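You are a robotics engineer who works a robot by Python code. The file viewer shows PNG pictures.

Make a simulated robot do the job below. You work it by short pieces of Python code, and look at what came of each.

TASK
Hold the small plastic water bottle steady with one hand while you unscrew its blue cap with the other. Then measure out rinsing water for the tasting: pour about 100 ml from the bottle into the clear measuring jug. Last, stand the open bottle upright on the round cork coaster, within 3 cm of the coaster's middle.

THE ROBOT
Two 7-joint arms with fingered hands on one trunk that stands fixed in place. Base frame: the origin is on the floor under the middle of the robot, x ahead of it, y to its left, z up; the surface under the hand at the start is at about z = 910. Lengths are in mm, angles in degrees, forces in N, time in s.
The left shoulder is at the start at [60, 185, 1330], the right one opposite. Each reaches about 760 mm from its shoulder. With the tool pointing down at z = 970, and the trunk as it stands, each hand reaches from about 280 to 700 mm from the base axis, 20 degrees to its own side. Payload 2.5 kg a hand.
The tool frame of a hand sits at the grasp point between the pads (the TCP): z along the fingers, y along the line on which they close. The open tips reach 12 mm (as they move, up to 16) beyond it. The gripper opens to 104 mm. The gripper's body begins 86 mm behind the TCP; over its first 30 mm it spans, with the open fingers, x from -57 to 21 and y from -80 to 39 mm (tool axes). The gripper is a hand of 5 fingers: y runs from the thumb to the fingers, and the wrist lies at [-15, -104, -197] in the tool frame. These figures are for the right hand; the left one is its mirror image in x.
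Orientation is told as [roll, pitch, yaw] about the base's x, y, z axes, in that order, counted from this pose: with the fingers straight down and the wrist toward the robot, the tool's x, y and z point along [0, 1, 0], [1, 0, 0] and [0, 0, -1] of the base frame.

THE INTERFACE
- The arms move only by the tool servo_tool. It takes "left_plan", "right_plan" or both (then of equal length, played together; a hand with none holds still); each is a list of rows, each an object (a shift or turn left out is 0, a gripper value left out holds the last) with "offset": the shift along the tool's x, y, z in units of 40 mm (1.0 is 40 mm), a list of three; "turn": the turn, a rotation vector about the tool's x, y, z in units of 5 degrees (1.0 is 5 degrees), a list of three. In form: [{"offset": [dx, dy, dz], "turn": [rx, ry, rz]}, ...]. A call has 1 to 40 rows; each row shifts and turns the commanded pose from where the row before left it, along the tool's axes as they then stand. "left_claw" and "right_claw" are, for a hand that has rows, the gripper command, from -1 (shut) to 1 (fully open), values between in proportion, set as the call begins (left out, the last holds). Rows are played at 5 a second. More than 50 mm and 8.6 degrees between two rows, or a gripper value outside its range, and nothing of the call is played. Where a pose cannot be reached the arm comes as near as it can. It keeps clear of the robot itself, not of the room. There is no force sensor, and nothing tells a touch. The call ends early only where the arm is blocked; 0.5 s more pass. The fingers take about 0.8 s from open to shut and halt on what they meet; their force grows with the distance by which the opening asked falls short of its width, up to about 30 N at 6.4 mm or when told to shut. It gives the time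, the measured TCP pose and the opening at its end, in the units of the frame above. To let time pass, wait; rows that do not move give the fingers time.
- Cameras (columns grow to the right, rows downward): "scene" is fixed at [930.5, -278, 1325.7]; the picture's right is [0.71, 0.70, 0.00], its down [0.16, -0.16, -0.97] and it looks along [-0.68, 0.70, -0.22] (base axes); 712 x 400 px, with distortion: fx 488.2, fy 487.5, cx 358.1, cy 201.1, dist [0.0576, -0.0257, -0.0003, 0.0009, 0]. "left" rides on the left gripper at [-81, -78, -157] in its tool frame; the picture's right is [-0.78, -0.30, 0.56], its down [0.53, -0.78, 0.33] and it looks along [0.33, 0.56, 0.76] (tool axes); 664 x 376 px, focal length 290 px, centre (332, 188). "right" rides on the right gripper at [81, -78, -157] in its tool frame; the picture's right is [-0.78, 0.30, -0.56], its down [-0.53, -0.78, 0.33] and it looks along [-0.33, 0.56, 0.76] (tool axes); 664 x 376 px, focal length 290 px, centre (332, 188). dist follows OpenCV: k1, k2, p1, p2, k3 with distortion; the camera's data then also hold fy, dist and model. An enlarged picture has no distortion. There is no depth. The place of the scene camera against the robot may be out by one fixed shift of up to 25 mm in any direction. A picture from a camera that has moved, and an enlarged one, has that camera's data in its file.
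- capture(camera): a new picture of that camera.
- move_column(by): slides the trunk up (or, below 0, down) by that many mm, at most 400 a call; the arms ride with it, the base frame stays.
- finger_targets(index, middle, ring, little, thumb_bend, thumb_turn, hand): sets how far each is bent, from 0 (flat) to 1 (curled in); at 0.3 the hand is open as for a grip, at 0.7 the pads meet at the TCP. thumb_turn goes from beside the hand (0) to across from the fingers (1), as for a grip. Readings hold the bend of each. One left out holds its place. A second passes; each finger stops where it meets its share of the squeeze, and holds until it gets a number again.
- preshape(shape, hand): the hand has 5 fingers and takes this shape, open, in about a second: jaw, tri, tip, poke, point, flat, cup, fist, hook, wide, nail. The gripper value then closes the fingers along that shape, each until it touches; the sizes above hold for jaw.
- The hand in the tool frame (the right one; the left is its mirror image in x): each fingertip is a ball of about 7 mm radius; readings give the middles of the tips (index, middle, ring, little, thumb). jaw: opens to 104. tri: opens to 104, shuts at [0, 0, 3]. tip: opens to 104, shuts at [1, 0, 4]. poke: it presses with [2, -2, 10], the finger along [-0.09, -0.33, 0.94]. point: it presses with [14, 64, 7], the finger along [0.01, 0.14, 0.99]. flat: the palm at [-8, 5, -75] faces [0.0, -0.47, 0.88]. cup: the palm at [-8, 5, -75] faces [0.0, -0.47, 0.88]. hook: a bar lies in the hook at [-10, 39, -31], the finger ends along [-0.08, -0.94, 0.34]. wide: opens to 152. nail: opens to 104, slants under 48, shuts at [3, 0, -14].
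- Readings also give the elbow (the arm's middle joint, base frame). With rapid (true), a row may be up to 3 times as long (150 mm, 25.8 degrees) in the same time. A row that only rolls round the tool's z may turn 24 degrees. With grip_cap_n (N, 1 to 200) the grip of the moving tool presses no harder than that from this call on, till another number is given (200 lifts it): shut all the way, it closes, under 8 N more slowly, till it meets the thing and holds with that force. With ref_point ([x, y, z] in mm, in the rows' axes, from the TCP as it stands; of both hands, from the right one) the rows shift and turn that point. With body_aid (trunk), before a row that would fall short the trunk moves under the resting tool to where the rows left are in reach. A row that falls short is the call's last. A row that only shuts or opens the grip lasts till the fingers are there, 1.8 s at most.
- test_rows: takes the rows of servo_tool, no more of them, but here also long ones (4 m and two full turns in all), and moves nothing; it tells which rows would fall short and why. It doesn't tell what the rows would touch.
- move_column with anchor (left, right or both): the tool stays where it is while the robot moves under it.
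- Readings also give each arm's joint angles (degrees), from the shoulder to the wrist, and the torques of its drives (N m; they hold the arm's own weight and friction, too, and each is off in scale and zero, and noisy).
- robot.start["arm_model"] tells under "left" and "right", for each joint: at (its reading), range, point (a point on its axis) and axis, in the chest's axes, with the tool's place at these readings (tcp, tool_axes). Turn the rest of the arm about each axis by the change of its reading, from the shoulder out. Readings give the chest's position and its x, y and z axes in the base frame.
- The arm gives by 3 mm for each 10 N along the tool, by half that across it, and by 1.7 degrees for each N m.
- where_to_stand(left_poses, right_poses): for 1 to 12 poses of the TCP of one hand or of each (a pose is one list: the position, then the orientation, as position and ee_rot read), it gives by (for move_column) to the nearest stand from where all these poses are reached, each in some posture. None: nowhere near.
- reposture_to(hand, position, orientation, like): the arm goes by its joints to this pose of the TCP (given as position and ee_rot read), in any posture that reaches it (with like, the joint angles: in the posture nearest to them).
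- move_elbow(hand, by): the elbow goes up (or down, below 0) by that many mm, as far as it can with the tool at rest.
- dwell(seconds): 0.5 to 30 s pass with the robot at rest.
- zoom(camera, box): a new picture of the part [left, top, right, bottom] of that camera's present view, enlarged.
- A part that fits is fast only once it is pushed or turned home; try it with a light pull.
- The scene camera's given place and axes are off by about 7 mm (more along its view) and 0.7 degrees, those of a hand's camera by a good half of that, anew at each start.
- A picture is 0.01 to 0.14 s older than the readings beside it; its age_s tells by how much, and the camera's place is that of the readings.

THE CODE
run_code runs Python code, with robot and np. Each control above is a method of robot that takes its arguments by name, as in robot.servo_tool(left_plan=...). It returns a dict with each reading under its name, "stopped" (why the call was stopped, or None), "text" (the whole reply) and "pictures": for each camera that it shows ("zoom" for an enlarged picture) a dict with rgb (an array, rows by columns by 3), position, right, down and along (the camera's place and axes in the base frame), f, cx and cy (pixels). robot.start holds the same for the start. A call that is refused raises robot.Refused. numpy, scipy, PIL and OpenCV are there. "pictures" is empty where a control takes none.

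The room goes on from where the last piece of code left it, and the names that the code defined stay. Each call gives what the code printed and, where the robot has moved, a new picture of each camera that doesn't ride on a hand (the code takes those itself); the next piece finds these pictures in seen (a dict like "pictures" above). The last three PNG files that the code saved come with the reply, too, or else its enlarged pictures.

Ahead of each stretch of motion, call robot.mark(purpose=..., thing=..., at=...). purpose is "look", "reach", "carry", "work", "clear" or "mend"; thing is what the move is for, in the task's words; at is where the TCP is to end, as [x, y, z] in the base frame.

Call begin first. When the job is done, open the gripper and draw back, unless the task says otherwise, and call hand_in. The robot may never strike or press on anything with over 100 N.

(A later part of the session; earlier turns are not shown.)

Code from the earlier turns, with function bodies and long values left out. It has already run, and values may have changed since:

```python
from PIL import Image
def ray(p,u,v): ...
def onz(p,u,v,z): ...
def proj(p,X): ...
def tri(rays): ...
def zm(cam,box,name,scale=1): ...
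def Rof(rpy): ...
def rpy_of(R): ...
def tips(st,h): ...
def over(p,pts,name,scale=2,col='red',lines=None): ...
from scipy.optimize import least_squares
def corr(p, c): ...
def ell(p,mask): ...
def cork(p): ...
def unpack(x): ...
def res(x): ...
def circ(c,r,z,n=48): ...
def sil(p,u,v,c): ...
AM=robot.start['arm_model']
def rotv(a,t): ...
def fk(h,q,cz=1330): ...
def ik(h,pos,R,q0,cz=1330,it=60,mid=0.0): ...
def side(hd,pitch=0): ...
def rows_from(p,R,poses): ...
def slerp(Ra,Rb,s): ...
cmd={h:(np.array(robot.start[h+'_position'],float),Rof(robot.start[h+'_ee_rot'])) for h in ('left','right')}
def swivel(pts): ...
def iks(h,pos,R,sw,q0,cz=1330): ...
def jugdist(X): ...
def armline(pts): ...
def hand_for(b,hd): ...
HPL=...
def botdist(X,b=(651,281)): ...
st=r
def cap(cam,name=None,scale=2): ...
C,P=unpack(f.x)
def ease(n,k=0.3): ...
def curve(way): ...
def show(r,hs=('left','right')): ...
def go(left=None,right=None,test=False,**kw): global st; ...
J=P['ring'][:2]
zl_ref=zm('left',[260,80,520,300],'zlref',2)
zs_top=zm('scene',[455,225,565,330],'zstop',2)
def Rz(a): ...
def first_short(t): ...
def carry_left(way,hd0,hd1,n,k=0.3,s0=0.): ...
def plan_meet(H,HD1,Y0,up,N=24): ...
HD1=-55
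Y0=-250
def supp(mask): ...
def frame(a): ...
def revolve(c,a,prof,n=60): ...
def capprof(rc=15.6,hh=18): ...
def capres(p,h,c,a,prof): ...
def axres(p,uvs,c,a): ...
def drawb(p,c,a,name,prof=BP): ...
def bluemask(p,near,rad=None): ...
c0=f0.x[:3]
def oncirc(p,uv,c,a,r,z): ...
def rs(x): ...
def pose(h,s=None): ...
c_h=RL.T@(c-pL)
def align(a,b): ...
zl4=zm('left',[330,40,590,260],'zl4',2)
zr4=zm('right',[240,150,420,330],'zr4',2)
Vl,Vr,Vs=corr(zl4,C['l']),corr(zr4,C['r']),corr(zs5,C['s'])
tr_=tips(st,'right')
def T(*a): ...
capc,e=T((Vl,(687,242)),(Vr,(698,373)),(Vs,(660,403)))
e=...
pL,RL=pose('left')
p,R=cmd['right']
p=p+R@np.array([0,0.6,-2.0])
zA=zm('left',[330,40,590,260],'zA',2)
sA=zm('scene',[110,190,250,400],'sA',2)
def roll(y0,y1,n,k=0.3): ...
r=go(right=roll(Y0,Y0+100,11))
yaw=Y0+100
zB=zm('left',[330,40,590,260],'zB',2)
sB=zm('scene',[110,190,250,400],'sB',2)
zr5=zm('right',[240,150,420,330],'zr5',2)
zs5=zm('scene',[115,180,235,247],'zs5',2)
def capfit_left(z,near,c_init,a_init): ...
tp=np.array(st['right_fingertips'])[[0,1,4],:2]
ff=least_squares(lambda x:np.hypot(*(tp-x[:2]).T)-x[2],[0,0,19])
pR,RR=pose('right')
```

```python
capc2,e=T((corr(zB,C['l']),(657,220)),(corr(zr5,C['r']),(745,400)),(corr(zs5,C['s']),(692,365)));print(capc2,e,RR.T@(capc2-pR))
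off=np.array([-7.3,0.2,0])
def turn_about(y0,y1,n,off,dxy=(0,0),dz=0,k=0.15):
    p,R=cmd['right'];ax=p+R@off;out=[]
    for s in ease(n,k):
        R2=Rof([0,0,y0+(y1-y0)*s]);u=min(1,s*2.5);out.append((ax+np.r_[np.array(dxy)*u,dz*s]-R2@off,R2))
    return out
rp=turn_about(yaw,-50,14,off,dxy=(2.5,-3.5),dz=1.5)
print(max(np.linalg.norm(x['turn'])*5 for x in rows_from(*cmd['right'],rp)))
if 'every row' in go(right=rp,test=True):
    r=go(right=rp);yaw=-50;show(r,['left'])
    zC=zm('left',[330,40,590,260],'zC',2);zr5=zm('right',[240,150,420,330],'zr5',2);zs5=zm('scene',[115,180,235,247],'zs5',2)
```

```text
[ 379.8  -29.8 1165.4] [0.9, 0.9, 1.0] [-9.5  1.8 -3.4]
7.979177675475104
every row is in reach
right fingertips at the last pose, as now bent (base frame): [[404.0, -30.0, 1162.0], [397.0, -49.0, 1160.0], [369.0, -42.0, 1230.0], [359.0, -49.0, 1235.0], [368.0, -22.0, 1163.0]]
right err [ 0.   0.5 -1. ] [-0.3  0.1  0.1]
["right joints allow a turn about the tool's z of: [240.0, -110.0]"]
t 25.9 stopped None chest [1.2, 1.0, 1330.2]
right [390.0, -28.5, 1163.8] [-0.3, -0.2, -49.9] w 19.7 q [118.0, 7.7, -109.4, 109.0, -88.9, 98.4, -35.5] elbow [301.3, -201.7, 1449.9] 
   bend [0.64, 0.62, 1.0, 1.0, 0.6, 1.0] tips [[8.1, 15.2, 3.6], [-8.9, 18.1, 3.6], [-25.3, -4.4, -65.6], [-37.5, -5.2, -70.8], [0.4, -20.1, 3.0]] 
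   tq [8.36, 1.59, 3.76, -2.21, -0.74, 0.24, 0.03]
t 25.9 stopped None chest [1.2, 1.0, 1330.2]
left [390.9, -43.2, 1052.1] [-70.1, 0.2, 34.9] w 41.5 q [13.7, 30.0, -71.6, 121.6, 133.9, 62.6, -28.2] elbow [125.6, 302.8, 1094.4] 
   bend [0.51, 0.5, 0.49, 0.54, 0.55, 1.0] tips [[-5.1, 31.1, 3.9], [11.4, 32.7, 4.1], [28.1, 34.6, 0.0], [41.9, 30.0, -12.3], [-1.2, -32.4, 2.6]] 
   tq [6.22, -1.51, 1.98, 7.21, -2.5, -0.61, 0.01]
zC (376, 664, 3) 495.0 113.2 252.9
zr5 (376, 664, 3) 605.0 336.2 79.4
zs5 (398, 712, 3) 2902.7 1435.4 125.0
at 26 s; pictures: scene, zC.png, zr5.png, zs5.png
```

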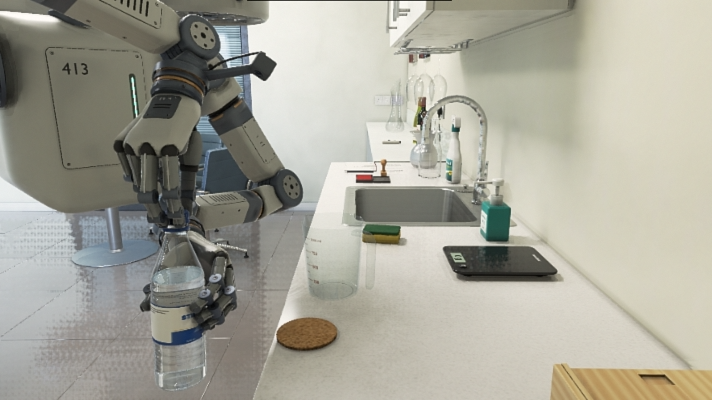

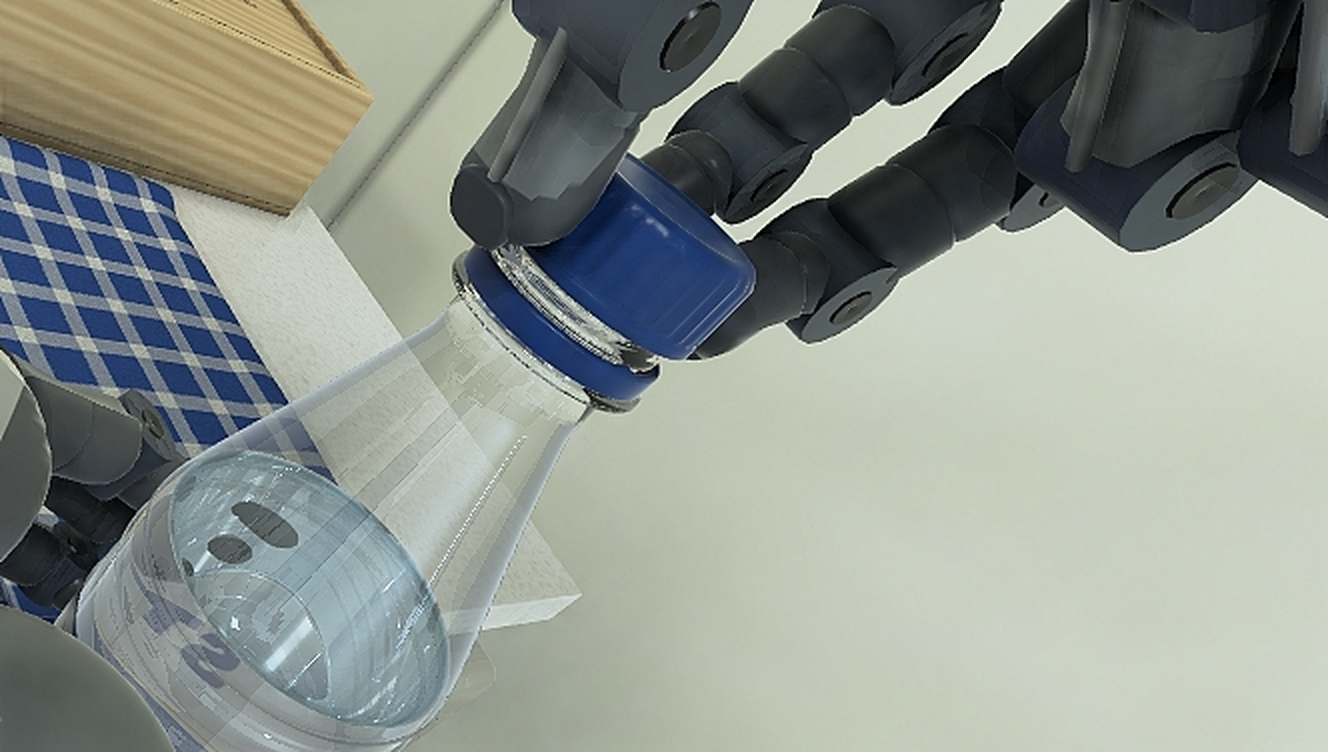

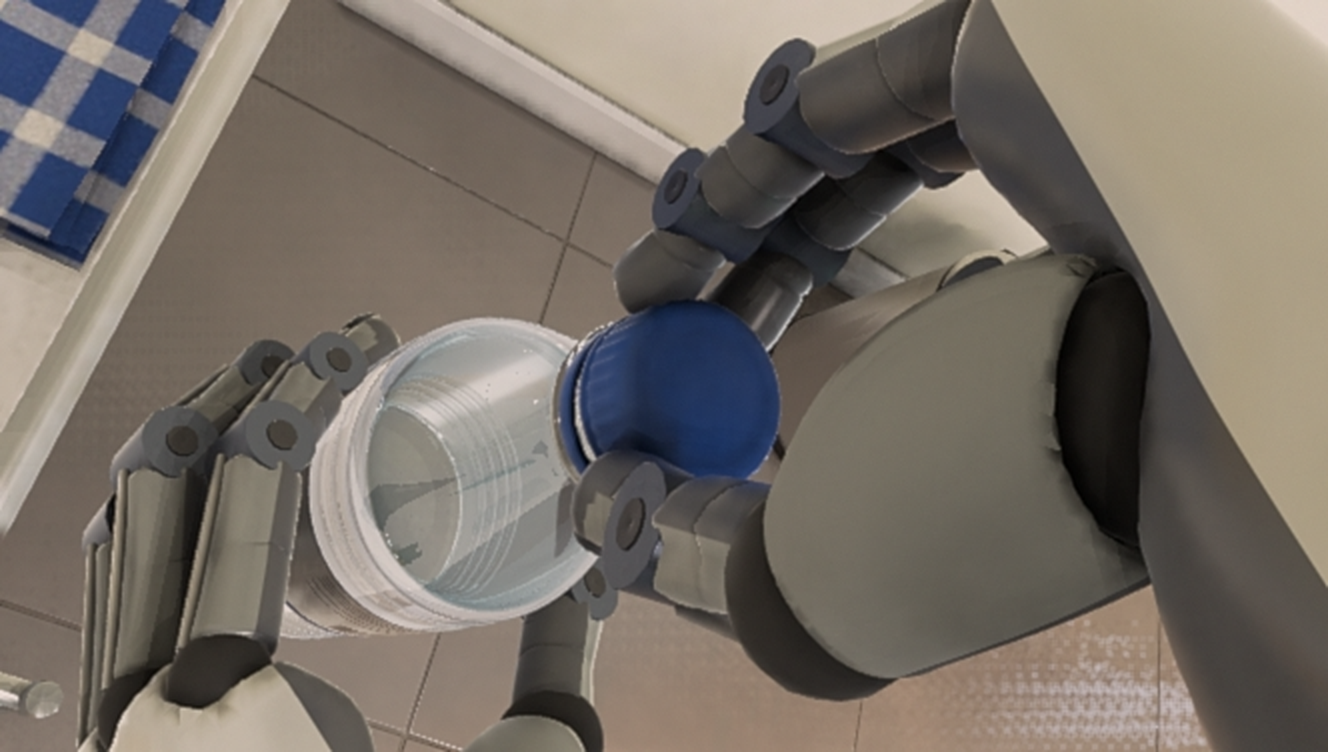

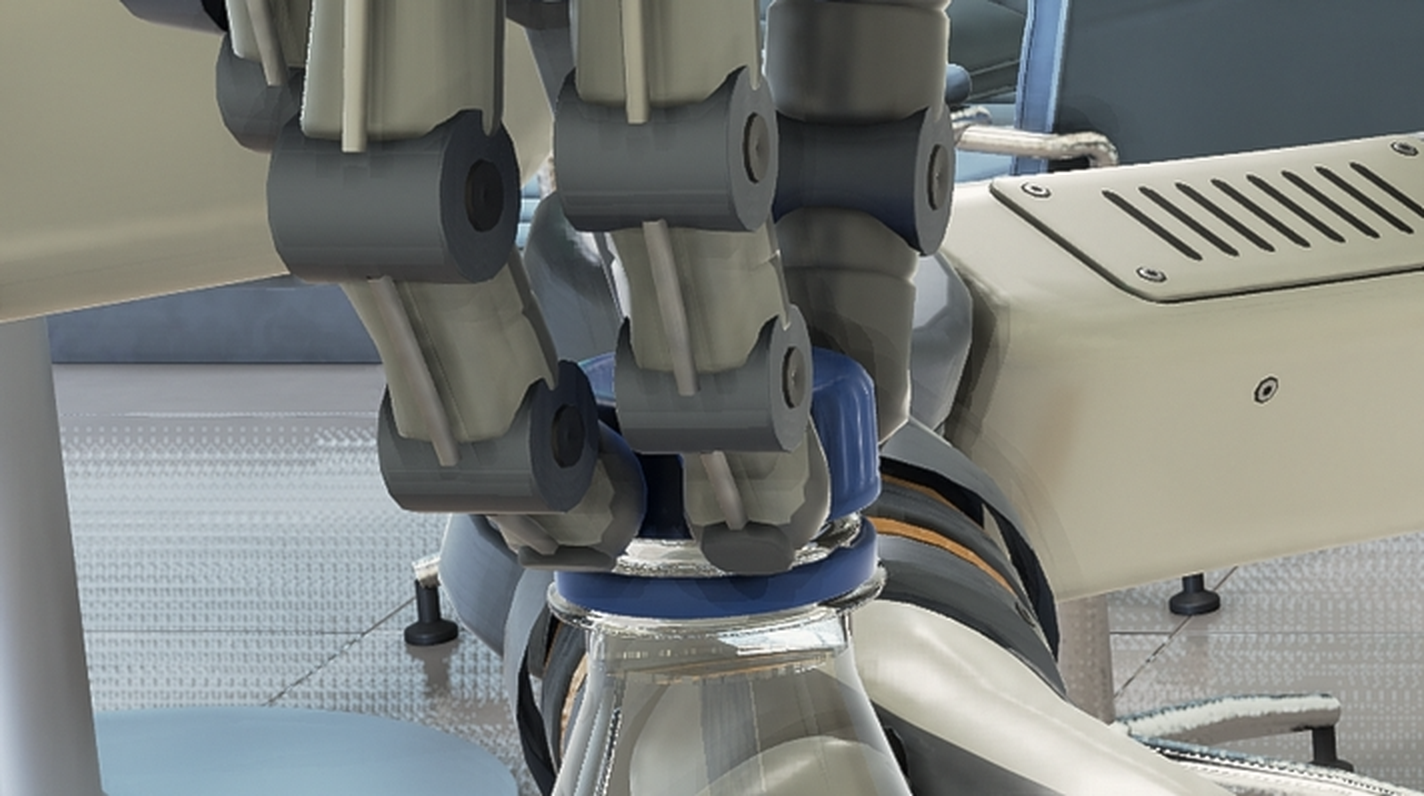

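```python
def capoff():
    tp=np.array(st['right_fingertips'])[[0,1,4],:2]
    return np.r_[least_squares(lambda x:np.hypot(*(tp-x[:2]).T)-x[2],[0,0,19]).x[:2],0]
off=capoff();ax=cmd['right'][0]+cmd['right'][1]@off;print(off,ax)
off=off*0.7
rp=turn_about(yaw,54,15,off,dxy=np.array([386.5,-34])-(cmd['right'][0]+cmd['right'][1]@off)[:2],dz=1.3)
rp+=[(rp[-1][0]+[0,0,d],rp[-1][1]) for d in (2,4)]
print(max(np.linalg.norm(x['turn'])*5 for x in rows_from(*cmd['right'],rp)))
if 'every row' in go(right=rp,test=True):
    r=go(right=rp);yaw=54;show(r,['left'])
    zD=zm('left',[330,40,590,260],'zD',2);zs6=zm('scene',[115,180,235,247],'zs6',2)
```

```text
[-3.4 -0.8  0. ] [ 386.9  -30.6 1164.8]
7.751885349437168
every row is in reach
right fingertips at the last pose, as now bent (base frame): [[388.0, -15.0, 1165.0], [404.0, -22.0, 1165.0], [404.0, -50.0, 1235.0], [413.0, -57.0, 1240.0], [374.0, -48.0, 1166.0]]
right err [0.5 1.4 0.3] [ 0.2 -0.2 -0.1]
["right joints allow a turn about the tool's z of: [340.0, -10.0]"]
t 29.6 stopped None chest [0.3, 0.6, 1330.5]
right [385.4, -30.8, 1170.4] [0.0, -0.3, 53.9] w 19.6 q [117.9, 45.1, -113.3, 123.9, -92.3, 42.9, -151.9] elbow [245.1, -361.8, 1416.8] 
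   bend [0.65, 0.61, 1.0, 1.0, 0.6, 1.0] tips [[9.6, 13.8, 3.0], [-7.5, 17.1, 4.1], [-25.3, -4.4, -65.6], [-37.5, -5.2, -70.8], [0.4, -20.1, 3.0]] 
   tq [8.04, -0.43, 4.79, -2.38, -0.33, -0.52, 0.04]
t 29.6 stopped None chest [0.3, 0.6, 1330.5]
left [391.0, -43.5, 1052.0] [-70.2, 0.1, 35.0] w 41.4 q [13.6, 29.9, -71.7, 121.2, 133.7, 62.4, -28.1] elbow [125.3, 301.4, 1093.8] 
   bend [0.52, 0.5, 0.49, 0.54, 0.55, 1.0] tips [[-5.8, 30.3, 4.0], [11.4, 32.7, 4.1], [28.1, 34.6, 0.0], [42.8, 29.8, -11.2], [0.6, -31.6, 3.2]] 
   tq [6.57, -1.09, 2.31, 7.07, -2.49, -0.43, 0.08]
zD (376, 664, 3) 495.0 113.2 252.9
zs6 (398, 712, 3) 2902.7 1435.4 125.0
at 30 s; pictures: scene, zD.png, zs6.png
```

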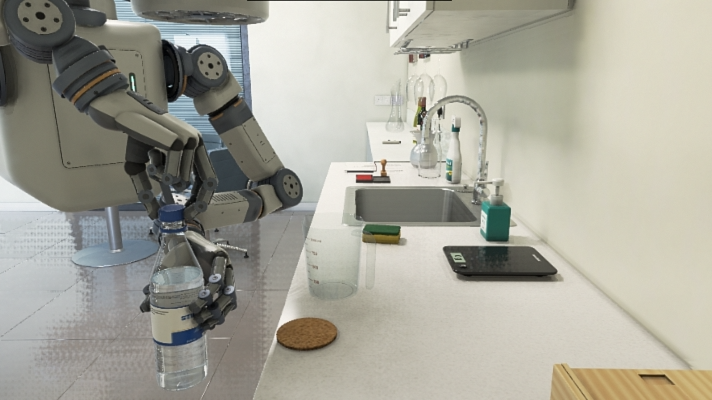

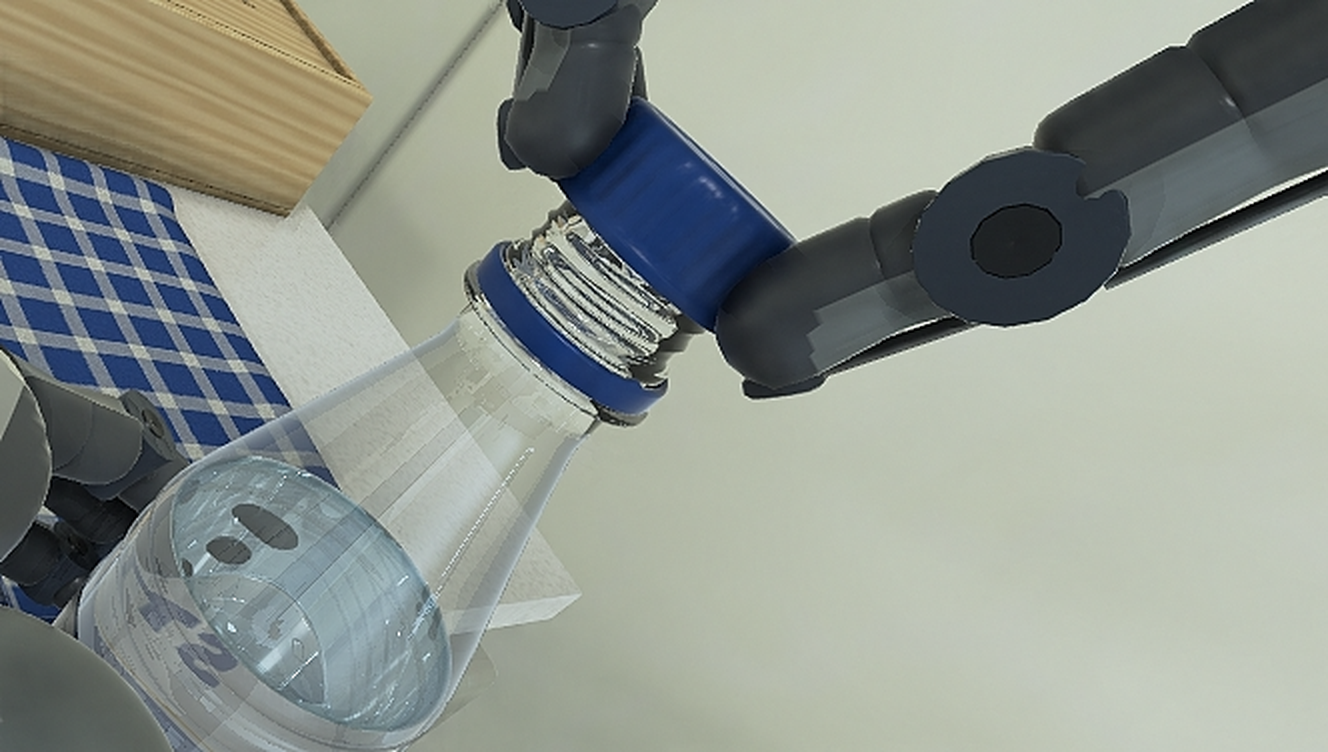

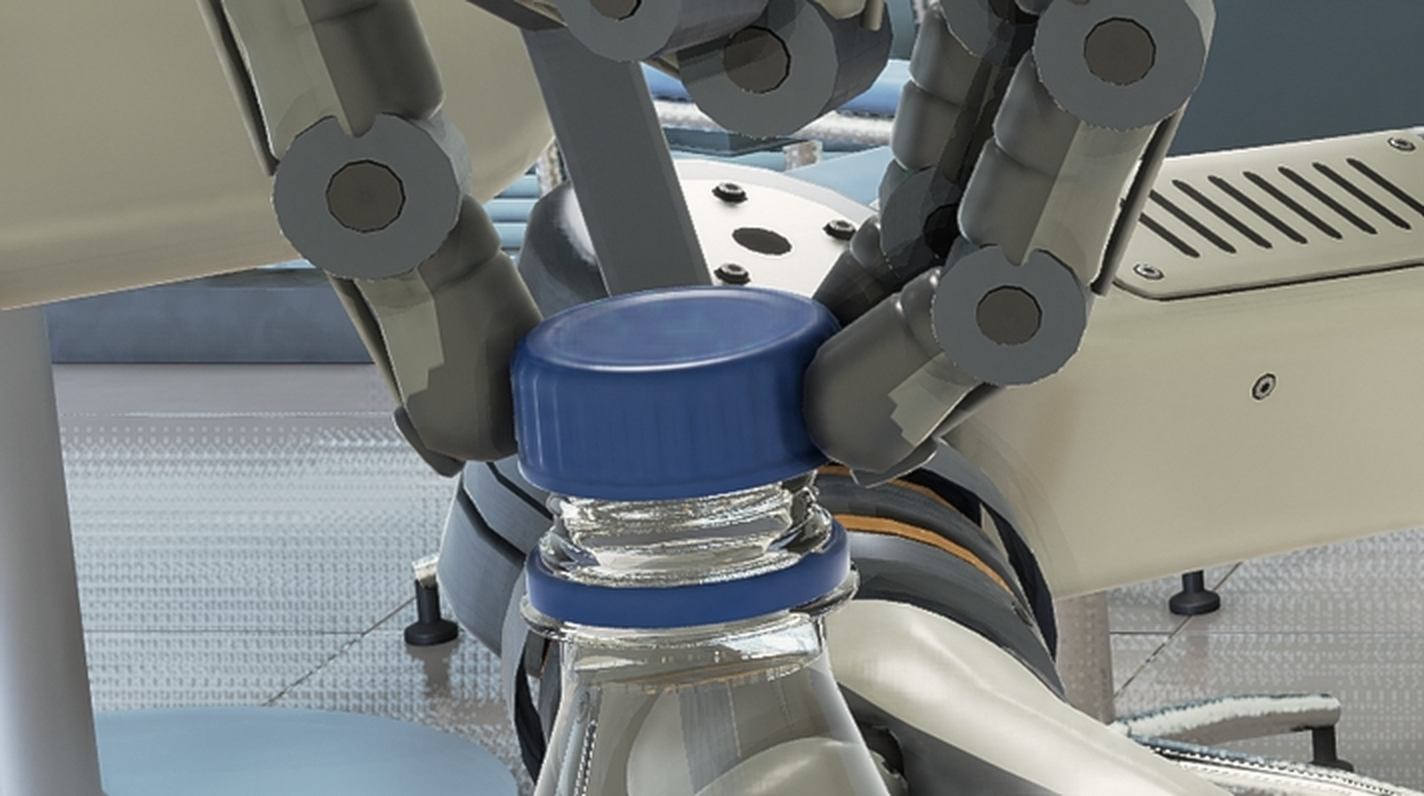

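```python
zsc=corr(zs_top,C['s']);Bc=c0[:2]
print('profile (radius, z below cap top)')
for Lp,Rp in [((638,225),(800,236)),((632,250),(803,262)),((600,320),(826,330)),((563,395),(848,405)),((528,460),(868,475)),((510,505),(882,525)),((504,540),(887,560)),((493,640),(882,670))]:
    a_,b_=sil(zsc,Lp[0]/2,Lp[1]/2,Bc),sil(zsc,Rp[0]/2,Rp[1]/2,Bc);print(round((a_[0]+b_[0])/2,1),round((a_[1]+b_[1])/2-c0[2],1))
for p_,uv in ((zsc,[(521,490),(560,455),(640,441),(760,457),(840,495),(874,540),(830,576),(740,585),(640,571),(560,540)]),(corr(zl_ref,C['l']),[(490,314),(560,335),(640,400),(695,480),(706,545),(680,592),(640,600),(560,562),(490,480),(453,400),(455,340)])):
    ff=least_squares(lambda x:oncirc(p_,uv,c0+[x[2],x[3],0],np.array([0,0,1.]),x[0],x[1]),[30,-77,.1,.1],diff_step=1e-2);print('water',ff.x,np.abs(ff.fun).max())
# inner profile, z from the bottom
PZ=np.array([3,8,14,128,134,139,150,165,182,188,214.5]);PR=np.array([26,30,31.6,31.8,31.2,29.8,25.6,19.6,12.6,11,10.8])
zz=np.arange(3,214.5,0.25)+0.125;rr=np.interp(zz,PZ,PR)
def vol_up(h): return (np.pi*rr[zz<h]**2).sum()*0.25/1000
def vol_tilt(th,head=0,rl=10.8):
    t=np.radians(th);lev=214.5*np.cos(t)-rl*np.sin(t)+head
    d=np.clip((lev-zz*np.cos(t))/np.sin(t)/rr,-1,1)
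    return (rr**2*(np.pi-np.arccos(d)+d*np.sqrt(1-d*d))).sum()*0.25/1000
V0ml=vol_up(139.3);print(V0ml,vol_up(215))
for th in (55,60,65,68,70,72,74,76,78,79,80,81,82,83,84,86): print(th,round(V0ml-vol_tilt(th)),round(V0ml-vol_tilt(th,2)))
```

```text
profile (radius, z below cap top)
13.1 -25.2
13.8 -29.8
18.3 -42.1
23.2 -55.7
27.9 -68.1
30.6 -76.7
31.6 -83.2
32.4 -102.9
water [ 29.2 -77.   -0.4   0.9] 0.660018350930427
water [ 29.2 -76.5   2.8   1.1] 0.7317174021557916
424.1296214205824 500.7929094033785
55 -71 -72
60 -69 -71
65 -61 -66
68 -52 -58
70 -43 -51
72 -32 -41
74 -17 -28
76 2 -11
78 29 13
79 46 28
80 65 46
81 85 65
82 107 86
83 129 108
84 152 131
86 199 177
at 30 s; pictures: none, as the robot has not moved
```

```python
a_h=np.array([-np.cos(np.radians(21)),0,-np.sin(np.radians(21))]);m_h=np.array([-101.,2.5,-47])
def bottle_R(hd,psi,th):
    # hand orientation with the bottle upright at heading hd, then tilted by th toward heading psi
    R=side(hd,0);R=align(R@a_h,np.array([0,0,1.]))@R
    return rotv([-np.sin(np.radians(psi)),np.cos(np.radians(psi)),0],np.radians(th))@R
def U(psi): return np.array([np.cos(np.radians(psi)),np.sin(np.radians(psi)),0])
def pour_pose(psi,beta,th,zm_=1090,back=8):
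    R=bottle_R(psi+beta,psi,th);m=np.r_[J,zm_]-back*U(psi);return m-R@m_h,R
rg=np.array(AM['left']['range'])
out=[]
for psi in list(range(-150,-29,20))+[110,130,150,170]:
  for beta in ([0,20,40,60,80] if psi<0 else [-70,-90,-110,-130]):
    best=None
    for seed in ([30,70,-40,110,110,-60,40],[20,40,-70,110,130,60,-60]):
      for sw in (40,70,100):
        q,e,pts=iks('left',*pour_pose(psi,beta,80),sw,seed)
        if e>1:continue
        mg=np.minimum(q-rg[:,0],rg[:,1]-q).min();jd=jugdist(armline(pts)).min()
        sc=min(mg,30)+min(jd,100)/10
        if best is None or sc>best[0]:best=(sc,sw,q.round(),pts[3].round(),pts[5].round(),round(jd))
    if best and best[0]>22: print(psi,beta,round(best[0]),*best[1:])
```

```text
-150 0 40 100 [  89.   99. -104.  100.  122.  -52.  -79.] [  36.  455. 1326.] [ 287.  472. 1260.] 219
-150 20 35 40 [-10.  43.  42.  91.  96. -90. -78.] [  42.  378. 1141.] [ 252.  516. 1213.] 151
-150 40 40 70 [-28.  54.  32.  80. -43.  71.  81.] [   3.  409. 1189.] [ 225.  542. 1150.] 174
-150 60 40 70 [-22.  49.  24.  67. -25.  79.  71.] [  14.  394. 1164.] [ 208.  546. 1079.] 152
-150 80 36 70 [-13.  44.  13.  53.  -9.  89.  65.] [  37.  376. 1139.] [ 203.  528. 1008.] 128
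-130 0 40 100 [  88.  110. -104.  108.  111.  -43.  -59.] [ -12.  446. 1328.] [ 238.  473. 1260.] 219
-130 20 37 100 [ 100.  117. -120.  103.  -39.   37.   90.] [ -45.  433. 1301.] [ 190.  502. 1213.] 199
-130 60 40 40 [-22.  23.  53.  83. -53.  73.  86.] [ -18.  307. 1101.] [ 138.  515. 1079.] 145
-130 80 40 40 [-18.  21.  48.  71. -33.  78.  74.] [  -3.  295. 1091.] [ 140.  497. 1008.] 127
-110 0 37 100 [  88.  120. -105.  117.   91.  -37.  -30.] [ -58.  429. 1329.] [ 191.  457. 1260.] 219
-110 20 27 100 [  96.  130. -118.  116.  -58.   21.  114.] [-100.  402. 1303.] [ 136.  468. 1213.] 199
-110 60 40 40 [-28.   9.  60.  99. -55.  58.  87.] [ -57.  242. 1093.] [  83.  462. 1079.] 151
-110 80 40 40 [-25.   7.  54.  86. -30.  63.  66.] [ -41.  235. 1084.] [  91.  446. 1008.] 133
-90 0 26 40 [-29.  27.  61. 128.  55. -87. -25.] [ -44.  324. 1123.] [ 153.  426. 1260.] 185
-90 20 25 40 [-34.  11.  66. 129.  64. -64. -37.] [ -79.  256. 1109.] [  97.  417. 1213.] 185
-90 40 30 40 [-34.  -2.  66. 124.  86. -47. -61.] [ -84.  195. 1101.] [  61.  406. 1150.] 165
-90 60 25 40 [-32.  -8.  63. 113. -58.  42.  84.] [ -74.  164. 1095.] [  49.  394. 1079.] 144
-90 80 31 70 [-45.   8.  35.  98.  16.  50.  23.] [-115.  234. 1130.] [  62.  381. 1008.] 126
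-70 80 28 70 [-48.  -3.  30. 107.  35.  51.  -6.] [-130.  183. 1137.] [  58.  311. 1008.] 125
-50 80 24 70 [-52.   3.  10. 112.  62.  74. -42.] [-139.  204. 1148.] [  77.  243. 1008.] 135
110 -130 30 100 [-44.  48. -30. 124.  81.  58.  99.] [ -59.  379. 1183.] [  83.  209. 1046.] 151
130 -130 33 40 [-21.  43. -47. 121. 100.  80.  82.] [  -1.  360. 1133.] [ 136.  156. 1046.] 134
150 -130 25 40 [ -4.  36. -53. 114. 112.  99.  76.] [  58.  333. 1103.] [ 204.  124. 1046.] 96
170 -70 29 100 [  89.   59. -110.  125.   54.  -95.  -50.] [ 214.  407. 1319.] [ 325.  185. 1241.] 205
at 30 s; pictures: none, as the robot has not moved
```

```python
def hand_from_mouth(m,R): return np.array(m,float)-R@m_h,R
def smooth(u): u=np.clip(u,0,1);return 3*u*u-2*u**3
def transit(psi,beta,th1=55,n=24,via=((410,90,1200),(395,240,1235)),zend=1150,t0=0.1):
    p0,R0=cmd['left'];m0=p0+R0@m_h;m1=np.r_[J,zend]-14*U(psi)
    cv=curve([m0,*via,m1]);Rs=bottle_R(HD1,0,0);dR=R0@Rs.T;out=[]
    for s in ease(n):
        hd=HD1+(psi+beta-HD1)*smooth(s);th=th1*smooth((s-t0)/(1-t0))
        out.append(hand_from_mouth(cv(s),slerp(dR,np.eye(3),min(1,3*s))@bottle_R(hd,hd-beta,th)))
    return out
def bottle_pts(p,R):
    m=p+R@m_h;a=R@a_h
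    return revolve(m,a,[(14,0),(16.5,-18),(14,-28),(20,-45),(25,-60),(31,-76),(33,-100),(33,-130),(33,-160),(33,-185),(32,-214)],24)
def check(pl,q=None,verbose=False):
    q=np.array(st['left_joint angles']) if q is None else q;o=[]
    for p,R in pl:
        q,e,pts=ik('left',p,R,q,it=20)
        X=p+HPL@R.T
        o.append([jugdist(bottle_pts(p,R)).min(),jugdist(X[:-1]).min(),jugdist(pts[5]).min(),jugdist(armline(pts)).min(),np.minimum(q-rg[:,0],rg[:,1]-q).min(),-e])
        if verbose:print(p.round(),q.round(),pts[3].round(),np.round(o[-1]))
    return np.min(o,0).round(),q.round()
for psi in (-150,-135,-120):
    for beta in (0,15,30,45):
        pl=transit(psi,beta)+[pour_pose(psi,beta,th,z) for th,z in ((62,1125),(70,1100),(78,1090),(86,1088))]
        t=robot.test_rows(left_plan=rows_from(*cmd['left'],pl))['text']
        print(psi,beta,first_short(t),*check(pl))
```

```text
-150 0 (None, '') [  0.  18. 112.  72.   3.  -0.] [  98.  104. -110.  105.  116.  -49.  -78.]
-150 15 (None, '') [  0.  29. 112.  72.   3.  -0.] [  62.  104.  -90.   98.  159.  -42. -113.]
-150 30 (None, '') [  0.  37. 111.  72.  12.  -0.] [-40.  60.  38.  89. -43.  62.  79.]
-150 45 (None, '') [  0.  25. 107.  72.  12.  -0.] [ -3.  95. -53.  79.  36.  72.  26.]
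-135 0 (11, 'row 11: joint 3, 5 at its end (1 is at the shoulder)') [  0.  31. 115.  72.   2.  -2.] [ 118.  115. -121.  111.   97.  -53.  -59.]
-135 15 (None, '') [  0.  43. 115.  72.   2.  -0.] [  65.  112.  -96.  106.  162.  -29. -110.]
-135 30 (None, '') [  0.  36. 115.  72.  11.  -0.] [ 20. 109. -77.  99.  44.  49.  18.]
-135 45 (None, '') [  0.  25. 111.  72.  11.  -0.] [ 13. 101. -78.  90.  55.  68.  12.]
-120 0 (10, 'row 10: joint 5 at its end (1 is at the shoulder)') [  0.  51. 119.  72.   2.  -4.] [  85.  117. -101.  117.   94.  -35.  -41.]
-120 15 (None, '') [  0.  47. 119.  72.   2.  -0.] [  69.  120. -102.  115.  156.  -16.  -99.]
-120 30 (None, '') [  0.  33. 119.  72.  10.  -0.] [ 38. 115. -96. 109.  60.  40.   5.]
-120 45 (None, '') [  0.  21. 115.  72.   9.  -0.] [ 20. 106. -93. 101.  72.  68.  -1.]
at 30 s; pictures: scene
```

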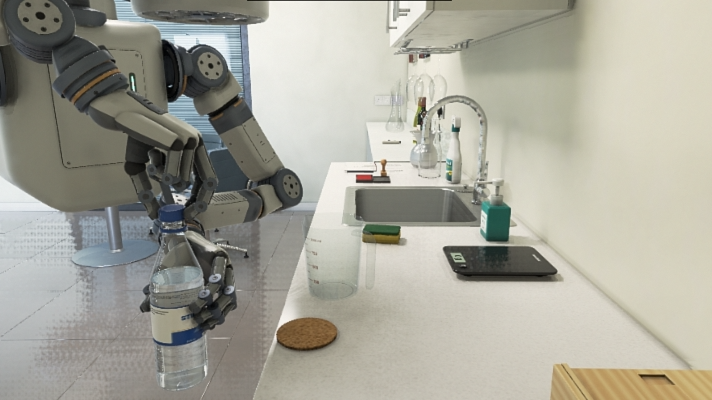

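```python
PSI=-135;BETA=40
pl=transit(PSI,BETA,via=((425,90,1205),(420,250,1250),(345,350,1225)),zend=1160,t0=0.05)+[pour_pose(PSI,BETA,th,z) for th,z in ((62,1135),(70,1108),(76,1096),(82,1094),(86,1094))]
print(check(pl,verbose=True))
t=robot.test_rows(left_plan=rows_from(*cmd['left'],pl))['text'];print(first_short(t))
print([round(np.linalg.norm(x['turn'])*5,1) for x in rows_from(*cmd['left'],pl)]);print([round(np.linalg.norm(x['offset'])*40) for x in rows_from(*cmd['left'],pl)])
```

```text
[ 392.  -41. 1053.] [ 14.  30. -71. 122. 134.  62. -28.] [ 124.  305. 1096.] [295. 236. 229.  73.  22.  -0.]
[ 396.  -33. 1056.] [ 14.  32. -71. 123. 135.  62. -28.] [ 125.  313. 1100.] [289. 230. 221.  72.  21.  -0.]
[ 402.  -20. 1061.] [ 15.  35. -69. 124. 137.  60. -28.] [ 127.  325. 1108.] [279. 219. 208.  71.  20.  -0.]
[ 409.   -1. 1067.] [ 16.  40. -68. 126. 141.  58. -27.] [ 129.  343. 1121.] [265. 206. 190.  72.  18.  -0.]
[ 417.   22. 1074.] [ 18.  46. -66. 128. 145.  55. -27.] [ 129.  365. 1140.] [247. 189. 169.  78.  16.  -0.]
[ 424.   49. 1082.] [ 20.  53. -64. 130. 149.  51. -27.] [ 128.  390. 1166.] [222. 166. 146.  92.  14.  -0.]
[ 429.   80. 1090.] [ 21.  62. -62. 131. 152.  45. -26.] [ 121.  414. 1199.] [190. 141. 128. 109.  12.  -0.]
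[ 430.  113. 1099.] [ 22.  71. -60. 132. 154.  37. -24.] [ 109.  434. 1236.] [156. 119. 119. 118.  10.  -0.]
[ 432.  147. 1109.] [ 23.  80. -58. 131. 154.  28. -21.] [  95.  448. 1274.] [123. 106. 125. 125.  10.  -0.]
[ 435.  182. 1121.] [ 23.  88. -55. 128. 147.  19. -13.] [  81.  454. 1309.] [ 94. 108. 140. 140.  16.  -0.]
[ 438.  218. 1132.] [ 27.  94. -57. 123. 123.  11.  11.] [  70.  456. 1335.] [ 74. 122. 156. 156.  21.  -0.]
[ 442.  251. 1142.] [ 29.  97. -57. 117.  60.   8.  71.] [  62.  455. 1350.] [ 68. 108. 170. 170.  27.  -0.]
[ 446.  283. 1150.] [ 14. 101. -43. 111.  37.  16.  93.] [  65.  453. 1369.] [ 77.  94. 182. 182.  33.  -0.]
[ 448.  314. 1153.] [  8. 103. -38. 103.  29.  25.  98.] [  69.  451. 1378.] [ 90.  88. 196. 196.  41.  -0.]
[ 442.  348. 1154.] [  7. 104. -39.  96.  26.  34.  97.] [  69.  450. 1384.] [100.  87. 212. 212.  43.  -0.]
[ 429.  378. 1153.] [  8. 105. -43.  90.  25.  43.  93.] [  67.  450. 1386.] [106.  92. 227. 227.  42.  -0.]
[ 413.  400. 1151.] [  9. 105. -47.  85.  25.  49.  88.] [  64.  450. 1387.] [108.  92. 239. 239.  42.  -0.]
[ 398.  408. 1146.] [ 11. 106. -52.  85.  27.  53.  83.] [  61.  449. 1391.] [104.  86. 242. 242.  41.  -0.]
[ 383.  408. 1138.] [ 13. 107. -57.  86.  29.  55.  77.] [  57.  448. 1393.] [ 90.  74. 237. 237.  40.  -0.]
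[ 368.  408. 1125.] [ 14. 107. -62.  87.  31.  57.  71.] [  54.  448. 1392.] [ 72.  60. 229. 229.  40.  -0.]
[ 354.  406. 1112.] [ 15. 107. -66.  87.  33.  59.  66.] [  53.  449. 1391.] [ 54.  46. 220. 220.  40.  -0.]
[ 343.  404. 1100.] [ 15. 107. -69.  88.  35.  60.  62.] [  52.  449. 1389.] [ 39.  36. 213. 213.  40.  -0.]
[ 336.  402. 1093.] [ 15. 106. -71.  89.  36.  60.  59.] [  52.  449. 1387.] [ 29.  30. 209. 209.  41.  -0.]
[ 333.  402. 1090.] [ 15. 106. -72.  89.  36.  61.  59.] [  51.  450. 1387.] [ 25.  29. 208. 208.  41.  -0.]
[ 335.  403. 1076.] [ 17. 105. -75.  90.  40.  60.  47.] [  50.  451. 1380.] [ 15.  34. 195. 195.  42.  -0.]
[ 340.  408. 1063.] [ 19. 103. -78.  89.  43.  59.  36.] [  51.  453. 1369.] [  7.  45. 184. 184.  44.  -0.]
[ 343.  411. 1062.] [ 20. 102. -80.  90.  46.  60.  28.] [  50.  453. 1368.] [  0.  53. 180. 180.  45.  -0.]
[ 345.  413. 1071.] [ 21. 104. -82.  92.  49.  60.  20.] [  46.  452. 1374.] [  6.  59. 181. 181.  43.  -0.]
[ 346.  414. 1079.] [ 22. 105. -83.  94.  50.  60.  15.] [  43.  451. 1379.] [ 10.  61. 182. 182.  42.  -0.]
(array([  0.,  29., 119.,  71.,  10.,  -0.]), array([ 22., 105., -83.,  94.,  50.,  60.,  15.]))
(None, '')
[np.float64(0.0), np.float64(0.1), np.float64(0.3), np.float64(0.7), np.float64(1.5), np.float64(2.4), np.float64(3.4), np.float64(4.1), np.float64(4.7), np.float64(5.1), np.float64(5.4), np.float64(5.6), np.float64(5.6), np.float64(5.5), np.float64(5.3), np.float64(4.9), np.float64(4.4), np.float64(3.7), np.float64(2.8), np.float64(1.9), np.float64(1.0), np.float64(0.4), np.float64(0.1), np.float64(0.0), np.float64(7.0), np.float64(8.0), np.float64(6.0), np.float64(6.0), np.float64(4.0)]
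[3, 9, 15, 21, 26, 29, 32, 34, 36, 37, 37, 36, 33, 31, 34, 33, 27, 17, 17, 20, 19, 16, 11, 4, 14, 15, 4, 10, 8]
at 30 s; pictures: scene
```

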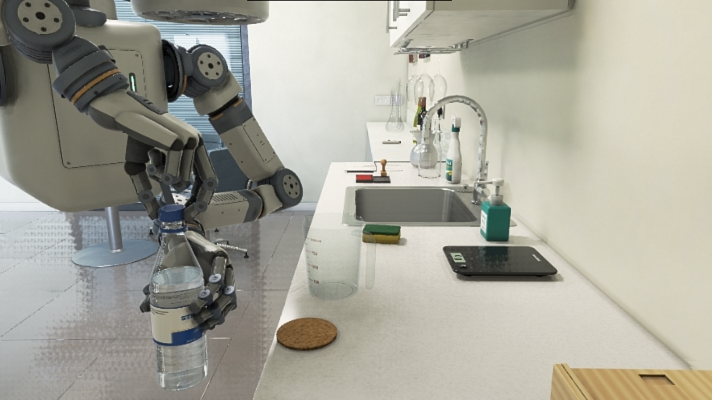

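```python
def zmouth(th): return np.interp(th,[50,55,62,70,76,82,88],[1172,1158,1138,1118,1106,1099,1095])
BACK=20
def transit(psi,beta,th1=52,n=24,via=(),t0=0.1,h0=0.):
    p0,R0=cmd['left'];m0=p0+R0@m_h;m1=np.r_[J,zmouth(th1)]-BACK*U(psi)
    cv=curve([m0,*via,m1]);Rs=bottle_R(HD1,0,0);dR=R0@Rs.T;out=[]
    for s in ease(n):
        hd=HD1+(psi+beta-HD1)*smooth((s-h0)/(1-h0));th=th1*smooth((s-t0)/(1-t0))
        out.append(hand_from_mouth(cv(s),slerp(dR,np.eye(3),min(1,3*s))@bottle_R(hd,hd-beta,th)))
    return out
def wrist_stats(pl):
    q=np.array(st['left_joint angles']);Q=[q]
    for p,R in pl: q,e,pts=ik('left',p,R,q,it=20);Q.append(q)
    Q=np.array(Q);return Q[:,5].min().round(),np.abs(np.diff(Q,axis=0)).max().round()
for beta in (40,50):
  for t0,h0 in ((0.25,0),(0.35,0),(0.35,0.2),(0.45,0.1)):
    for via in (((440,90,1185),(445,250,1215),(365,360,1215)),((460,100,1180),(455,260,1205),(370,365,1210))):
        pl=transit(PSI,beta,via=via,t0=t0,h0=h0,n=26);pl2=pl+[pour_pose(PSI,beta,th,zmouth(th),BACK) for th in (58,64,70,76,82,86)]
        t=robot.test_rows(left_plan=rows_from(*cmd['left'],pl2))['text']
        print(beta,t0,h0,via[0],first_short(t)[0],check(pl)[0],check(pl2)[0],wrist_stats(pl),round(max(np.linalg.norm(x['turn'])*5 for x in rows_from(*cmd['left'],pl)),1))
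```

```text
40 0.25 0 (440, 90, 1185) None [29. 29. 89. 70. 16. -0.] [16. 29. 89. 70. 16. -0.] (np.float64(-75.0), np.float64(33.0)) 5.8
40 0.25 0 (460, 100, 1180) None [29. 29. 79. 68. 14. -0.] [16. 29. 79. 68. 14. -0.] (np.float64(-70.0), np.float64(22.0)) 5.8
40 0.35 0 (440, 90, 1185) None [29. 29. 86. 70. 16. -0.] [16. 29. 86. 70. 16. -0.] (np.float64(-75.0), np.float64(31.0)) 6.4
40 0.35 0 (460, 100, 1180) None [29. 29. 76. 68. 14. -0.] [16. 29. 76. 68. 14. -0.] (np.float64(-71.0), np.float64(21.0)) 6.4
40 0.35 0.2 (440, 90, 1185) None [29. 29. 90. 70. 17. -0.] [16. 29. 90. 70. 17. -0.] (np.float64(12.0), np.float64(41.0)) 6.9
40 0.35 0.2 (460, 100, 1180) None [29. 29. 82. 68. 15. -0.] [16. 29. 82. 68. 15. -0.] (np.float64(-76.0), np.float64(39.0)) 6.9
40 0.45 0.1 (440, 90, 1185) None [29. 29. 87. 70. 16. -0.] [16. 29. 87. 70. 16. -0.] (np.float64(6.0), np.float64(59.0)) 7.5
40 0.45 0.1 (460, 100, 1180) None [29. 29. 78. 68. 15. -0.] [16. 29. 78. 68. 15. -0.] (np.float64(-73.0), np.float64(23.0)) 7.5
50 0.25 0 (440, 90, 1185) None [29. 22. 88. 70. 16. -0.] [16. 22. 88. 70. 16. -0.] (np.float64(11.0), np.float64(41.0)) 5.5
50 0.25 0 (460, 100, 1180) None [29. 22. 79. 68. 15. -0.] [16. 22. 79. 68. 15. -0.] (np.float64(-71.0), np.float64(28.0)) 5.5
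50 0.35 0 (440, 90, 1185) None [29. 22. 87. 70. 16. -0.] [16. 22. 87. 70. 16. -0.] (np.float64(10.0), np.float64(45.0)) 6.2
50 0.35 0 (460, 100, 1180) None [29. 22. 78. 68. 15. -0.] [16. 22. 78. 68. 15. -0.] (np.float64(-70.0), np.float64(22.0)) 6.2
50 0.35 0.2 (440, 90, 1185) None [29. 22. 91. 70. 17. -0.] [16. 22. 91. 70. 17. -0.] (np.float64(16.0), np.float64(30.0)) 6.5
50 0.35 0.2 (460, 100, 1180) None [29. 22. 81. 68. 15. -0.] [16. 22. 81. 68. 15. -0.] (np.float64(10.0), np.float64(40.0)) 6.5
50 0.45 0.1 (440, 90, 1185) None [29. 22. 88. 70. 17. -0.] [16. 22. 88. 70. 17. -0.] (np.float64(12.0), np.float64(38.0)) 7.3
50 0.45 0.1 (460, 100, 1180) None [29. 22. 80. 68. 15. -0.] [16. 22. 80. 68. 15. -0.] (np.float64(-72.0), np.float64(31.0)) 7.3
at 30 s; pictures: scene
```

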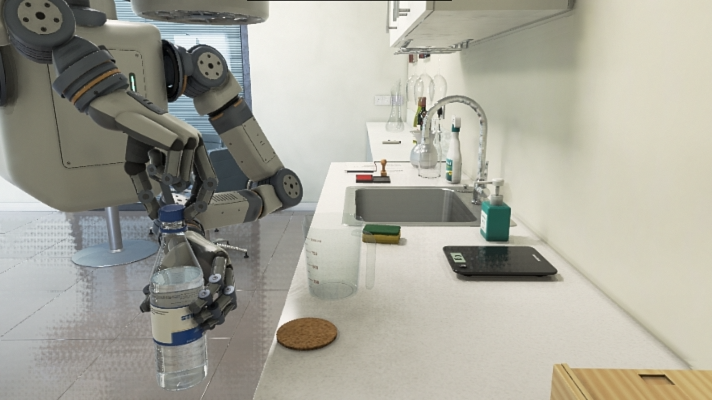

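```python
BETA=45
lp=transit(PSI,BETA,th1=48,via=((440,90,1187),(445,250,1217),(365,360,1218)),t0=0.33,h0=0.15,n=28)
lp=[cmd['left']]*3+lp
CAPSPOT=np.array([472,158.]);pr0,Rr0=cmd['right']
rp=[(pr0+[0,0,40*s],Rr0) for s in ease(5,0.45)]
cv=curve([rp[-1][0],[400,-15,1200],[450,85,1085],[470,152,975],[*CAPSPOT,927]]);n=len(lp)-5
ss=np.r_[np.zeros(3),ease(n-3,0.42)]
rp+=[(cv(s),Rof([0,0,54-16*s])) for s in ss]
HPRt=np.array([[9,17,4],[-9,17,4],[0,-20,3],[0,0,10],[9,35,-40],[-40,35,-50],[-40,0,-60],[0,-45,-55],[13,28,-89],[-50,25,-85],[81,-78,-157],[-15,-104,-197]],float)
qr=np.array(st['right_joint angles']);ql=np.array(st['left_joint angles']);d=[]
for (pl_,Rl),(pr,Rr) in zip(lp,rp):
    qr,e,ptr=ik('right',pr,Rr,qr,it=20);ql,e2,ptl=ik('left',pl_,Rl,ql,it=20)
    XL=np.vstack([pl_+HPL@Rl.T,bottle_pts(pl_,Rl),armline(ptl)]);XR=np.vstack([pr+HPRt@Rr.T,armline(ptr)])
    d.append((round(np.linalg.norm(XL[:,None]-XR[None],axis=2).min()),round(jugdist(XR).min())))
print(d,qr,e)
for h,pl in (('left',lp),('right',rp)):
    rw=rows_from(*cmd[h],pl);print(len(pl),max(np.linalg.norm(x['turn'])*5 for x in rw),max(np.linalg.norm(x['offset'])*40 for x in rw))
print(check(lp));t=go(left=lp,right=rp,test=True)
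```

```text
[(8, 329), (16, 332), (26, 337), (34, 341), (36, 343), (34, 343), (37, 343), (41, 343), (52, 342), (64, 339), (75, 334), (84, 327), (88, 318), (95, 307), (104, 295), (115, 282), (125, 266), (134, 251), (149, 237), (169, 225), (188, 214), (203, 204), (210, 195), (204, 179), (199, 164), (197, 152), (196, 143), (196, 137), (194, 133), (192, 131), (192, 131)] [  77.3   -9.7 -122.3   60.5 -126.2   32.4 -115.9] 8.926148926755044e-05
31 5.592630382539424 33.65129189245744
31 1.000409032338801 23.751666759447012
(array([27., 19., 91., 70., 16., -0.]), array([  7., 105., -68.,  87.,  42.,  65.,  62.]))
every row is in reach
left fingertips at the last pose, as now bent (base frame): [[357.0, 387.0, 1108.0], [366.0, 400.0, 1102.0], [372.0, 416.0, 1098.0], [371.0, 436.0, 1098.0], [306.0, 403.0, 1073.0]]
right fingertips at the last pose, as now bent (base frame): [[478.0, 174.0, 923.0], [492.0, 163.0, 922.0], [485.0, 136.0, 992.0], [492.0, 126.0, 997.0], [457.0, 146.0, 923.0]]
at 30 s; pictures: scene
```

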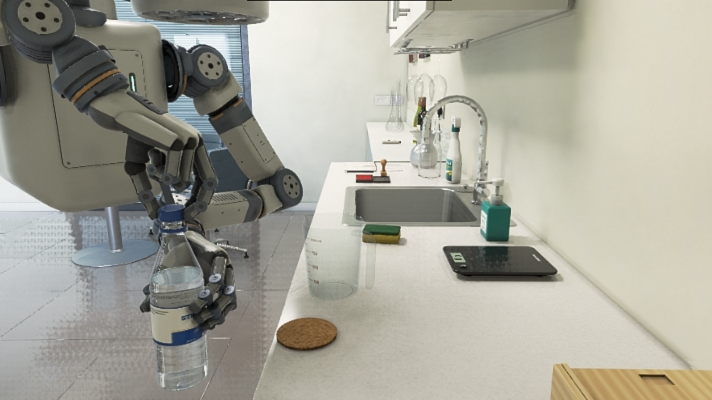

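```python
lp=[(p+[0,0,8*smooth((i-18)/12)],R) for i,(p,R) in enumerate(lp)]
robot.mark(purpose='carry',thing='open water bottle to the measuring jug, blue cap to the counter',at=[float(x) for x in lp[-1][0]])
r=go(left=lp,right=rp)
zl5=zm('left',[260,60,520,300],'zl5',2);zs7=zm('scene',[280,130,480,310],'zs7',2);zs8=zm('scene',[290,335,405,400],'zs8',2)
```

```text
left err [ 0.7  1.1 -0.7] [-0.2  0.2  0.2]
right err [1.5 0.4 0.4] [0.1 0.1 0.3]
["left joints allow a turn about the tool's z of: [290.0, -20.0]", "right joints allow a turn about the tool's z of: [40.0, -10.0]"]
t 36.5 stopped None chest [0.3, 1.0, 1330.2]
left [332.3, 400.1, 1099.6] [-31.1, -31.5, -10.9] w 42.2 q [8.9, 106.6, -69.2, 88.3, 42.1, 64.5, 62.8] elbow [57.3, 449.1, 1389.7] 
   bend [0.52, 0.5, 0.5, 0.55, 0.55, 1.0] tips [[-6.1, 30.0, 3.6], [12.0, 33.1, 3.8], [28.1, 34.6, 0.0], [43.4, 29.0, -12.2], [-0.2, -31.7, 2.9]] 
   tq [4.36, 7.96, 3.58, -1.86, 1.45, 1.04, 0.04]
right [473.5, 158.4, 927.4] [0.1, 0.0, 38.3] w 19.7 q [66.6, -5.5, -103.6, 59.8, -135.5, 40.9, -129.4] elbow [303.2, -140.5, 1220.1] 
   bend [0.64, 0.62, 1.0, 1.0, 0.6, 1.0] tips [[8.7, 16.0, 4.0], [-9.0, 18.7, 3.9], [-25.3, -4.4, -65.6], [-37.5, -5.2, -70.8], [0.4, -20.1, 3.0]] 
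   tq [8.98, -1.72, 3.69, 1.02, -0.46, -0.51, 0.12]
zl5 (376, 664, 3) 453.8 241.1 200.5
zs7 (398, 712, 3) 1079.9 308.0 157.1
zs8 (398, 712, 3) 3029.9 421.6 -828.4
at 36 s; pictures: scene, zl5.png, zs7.png, zs8.png
```

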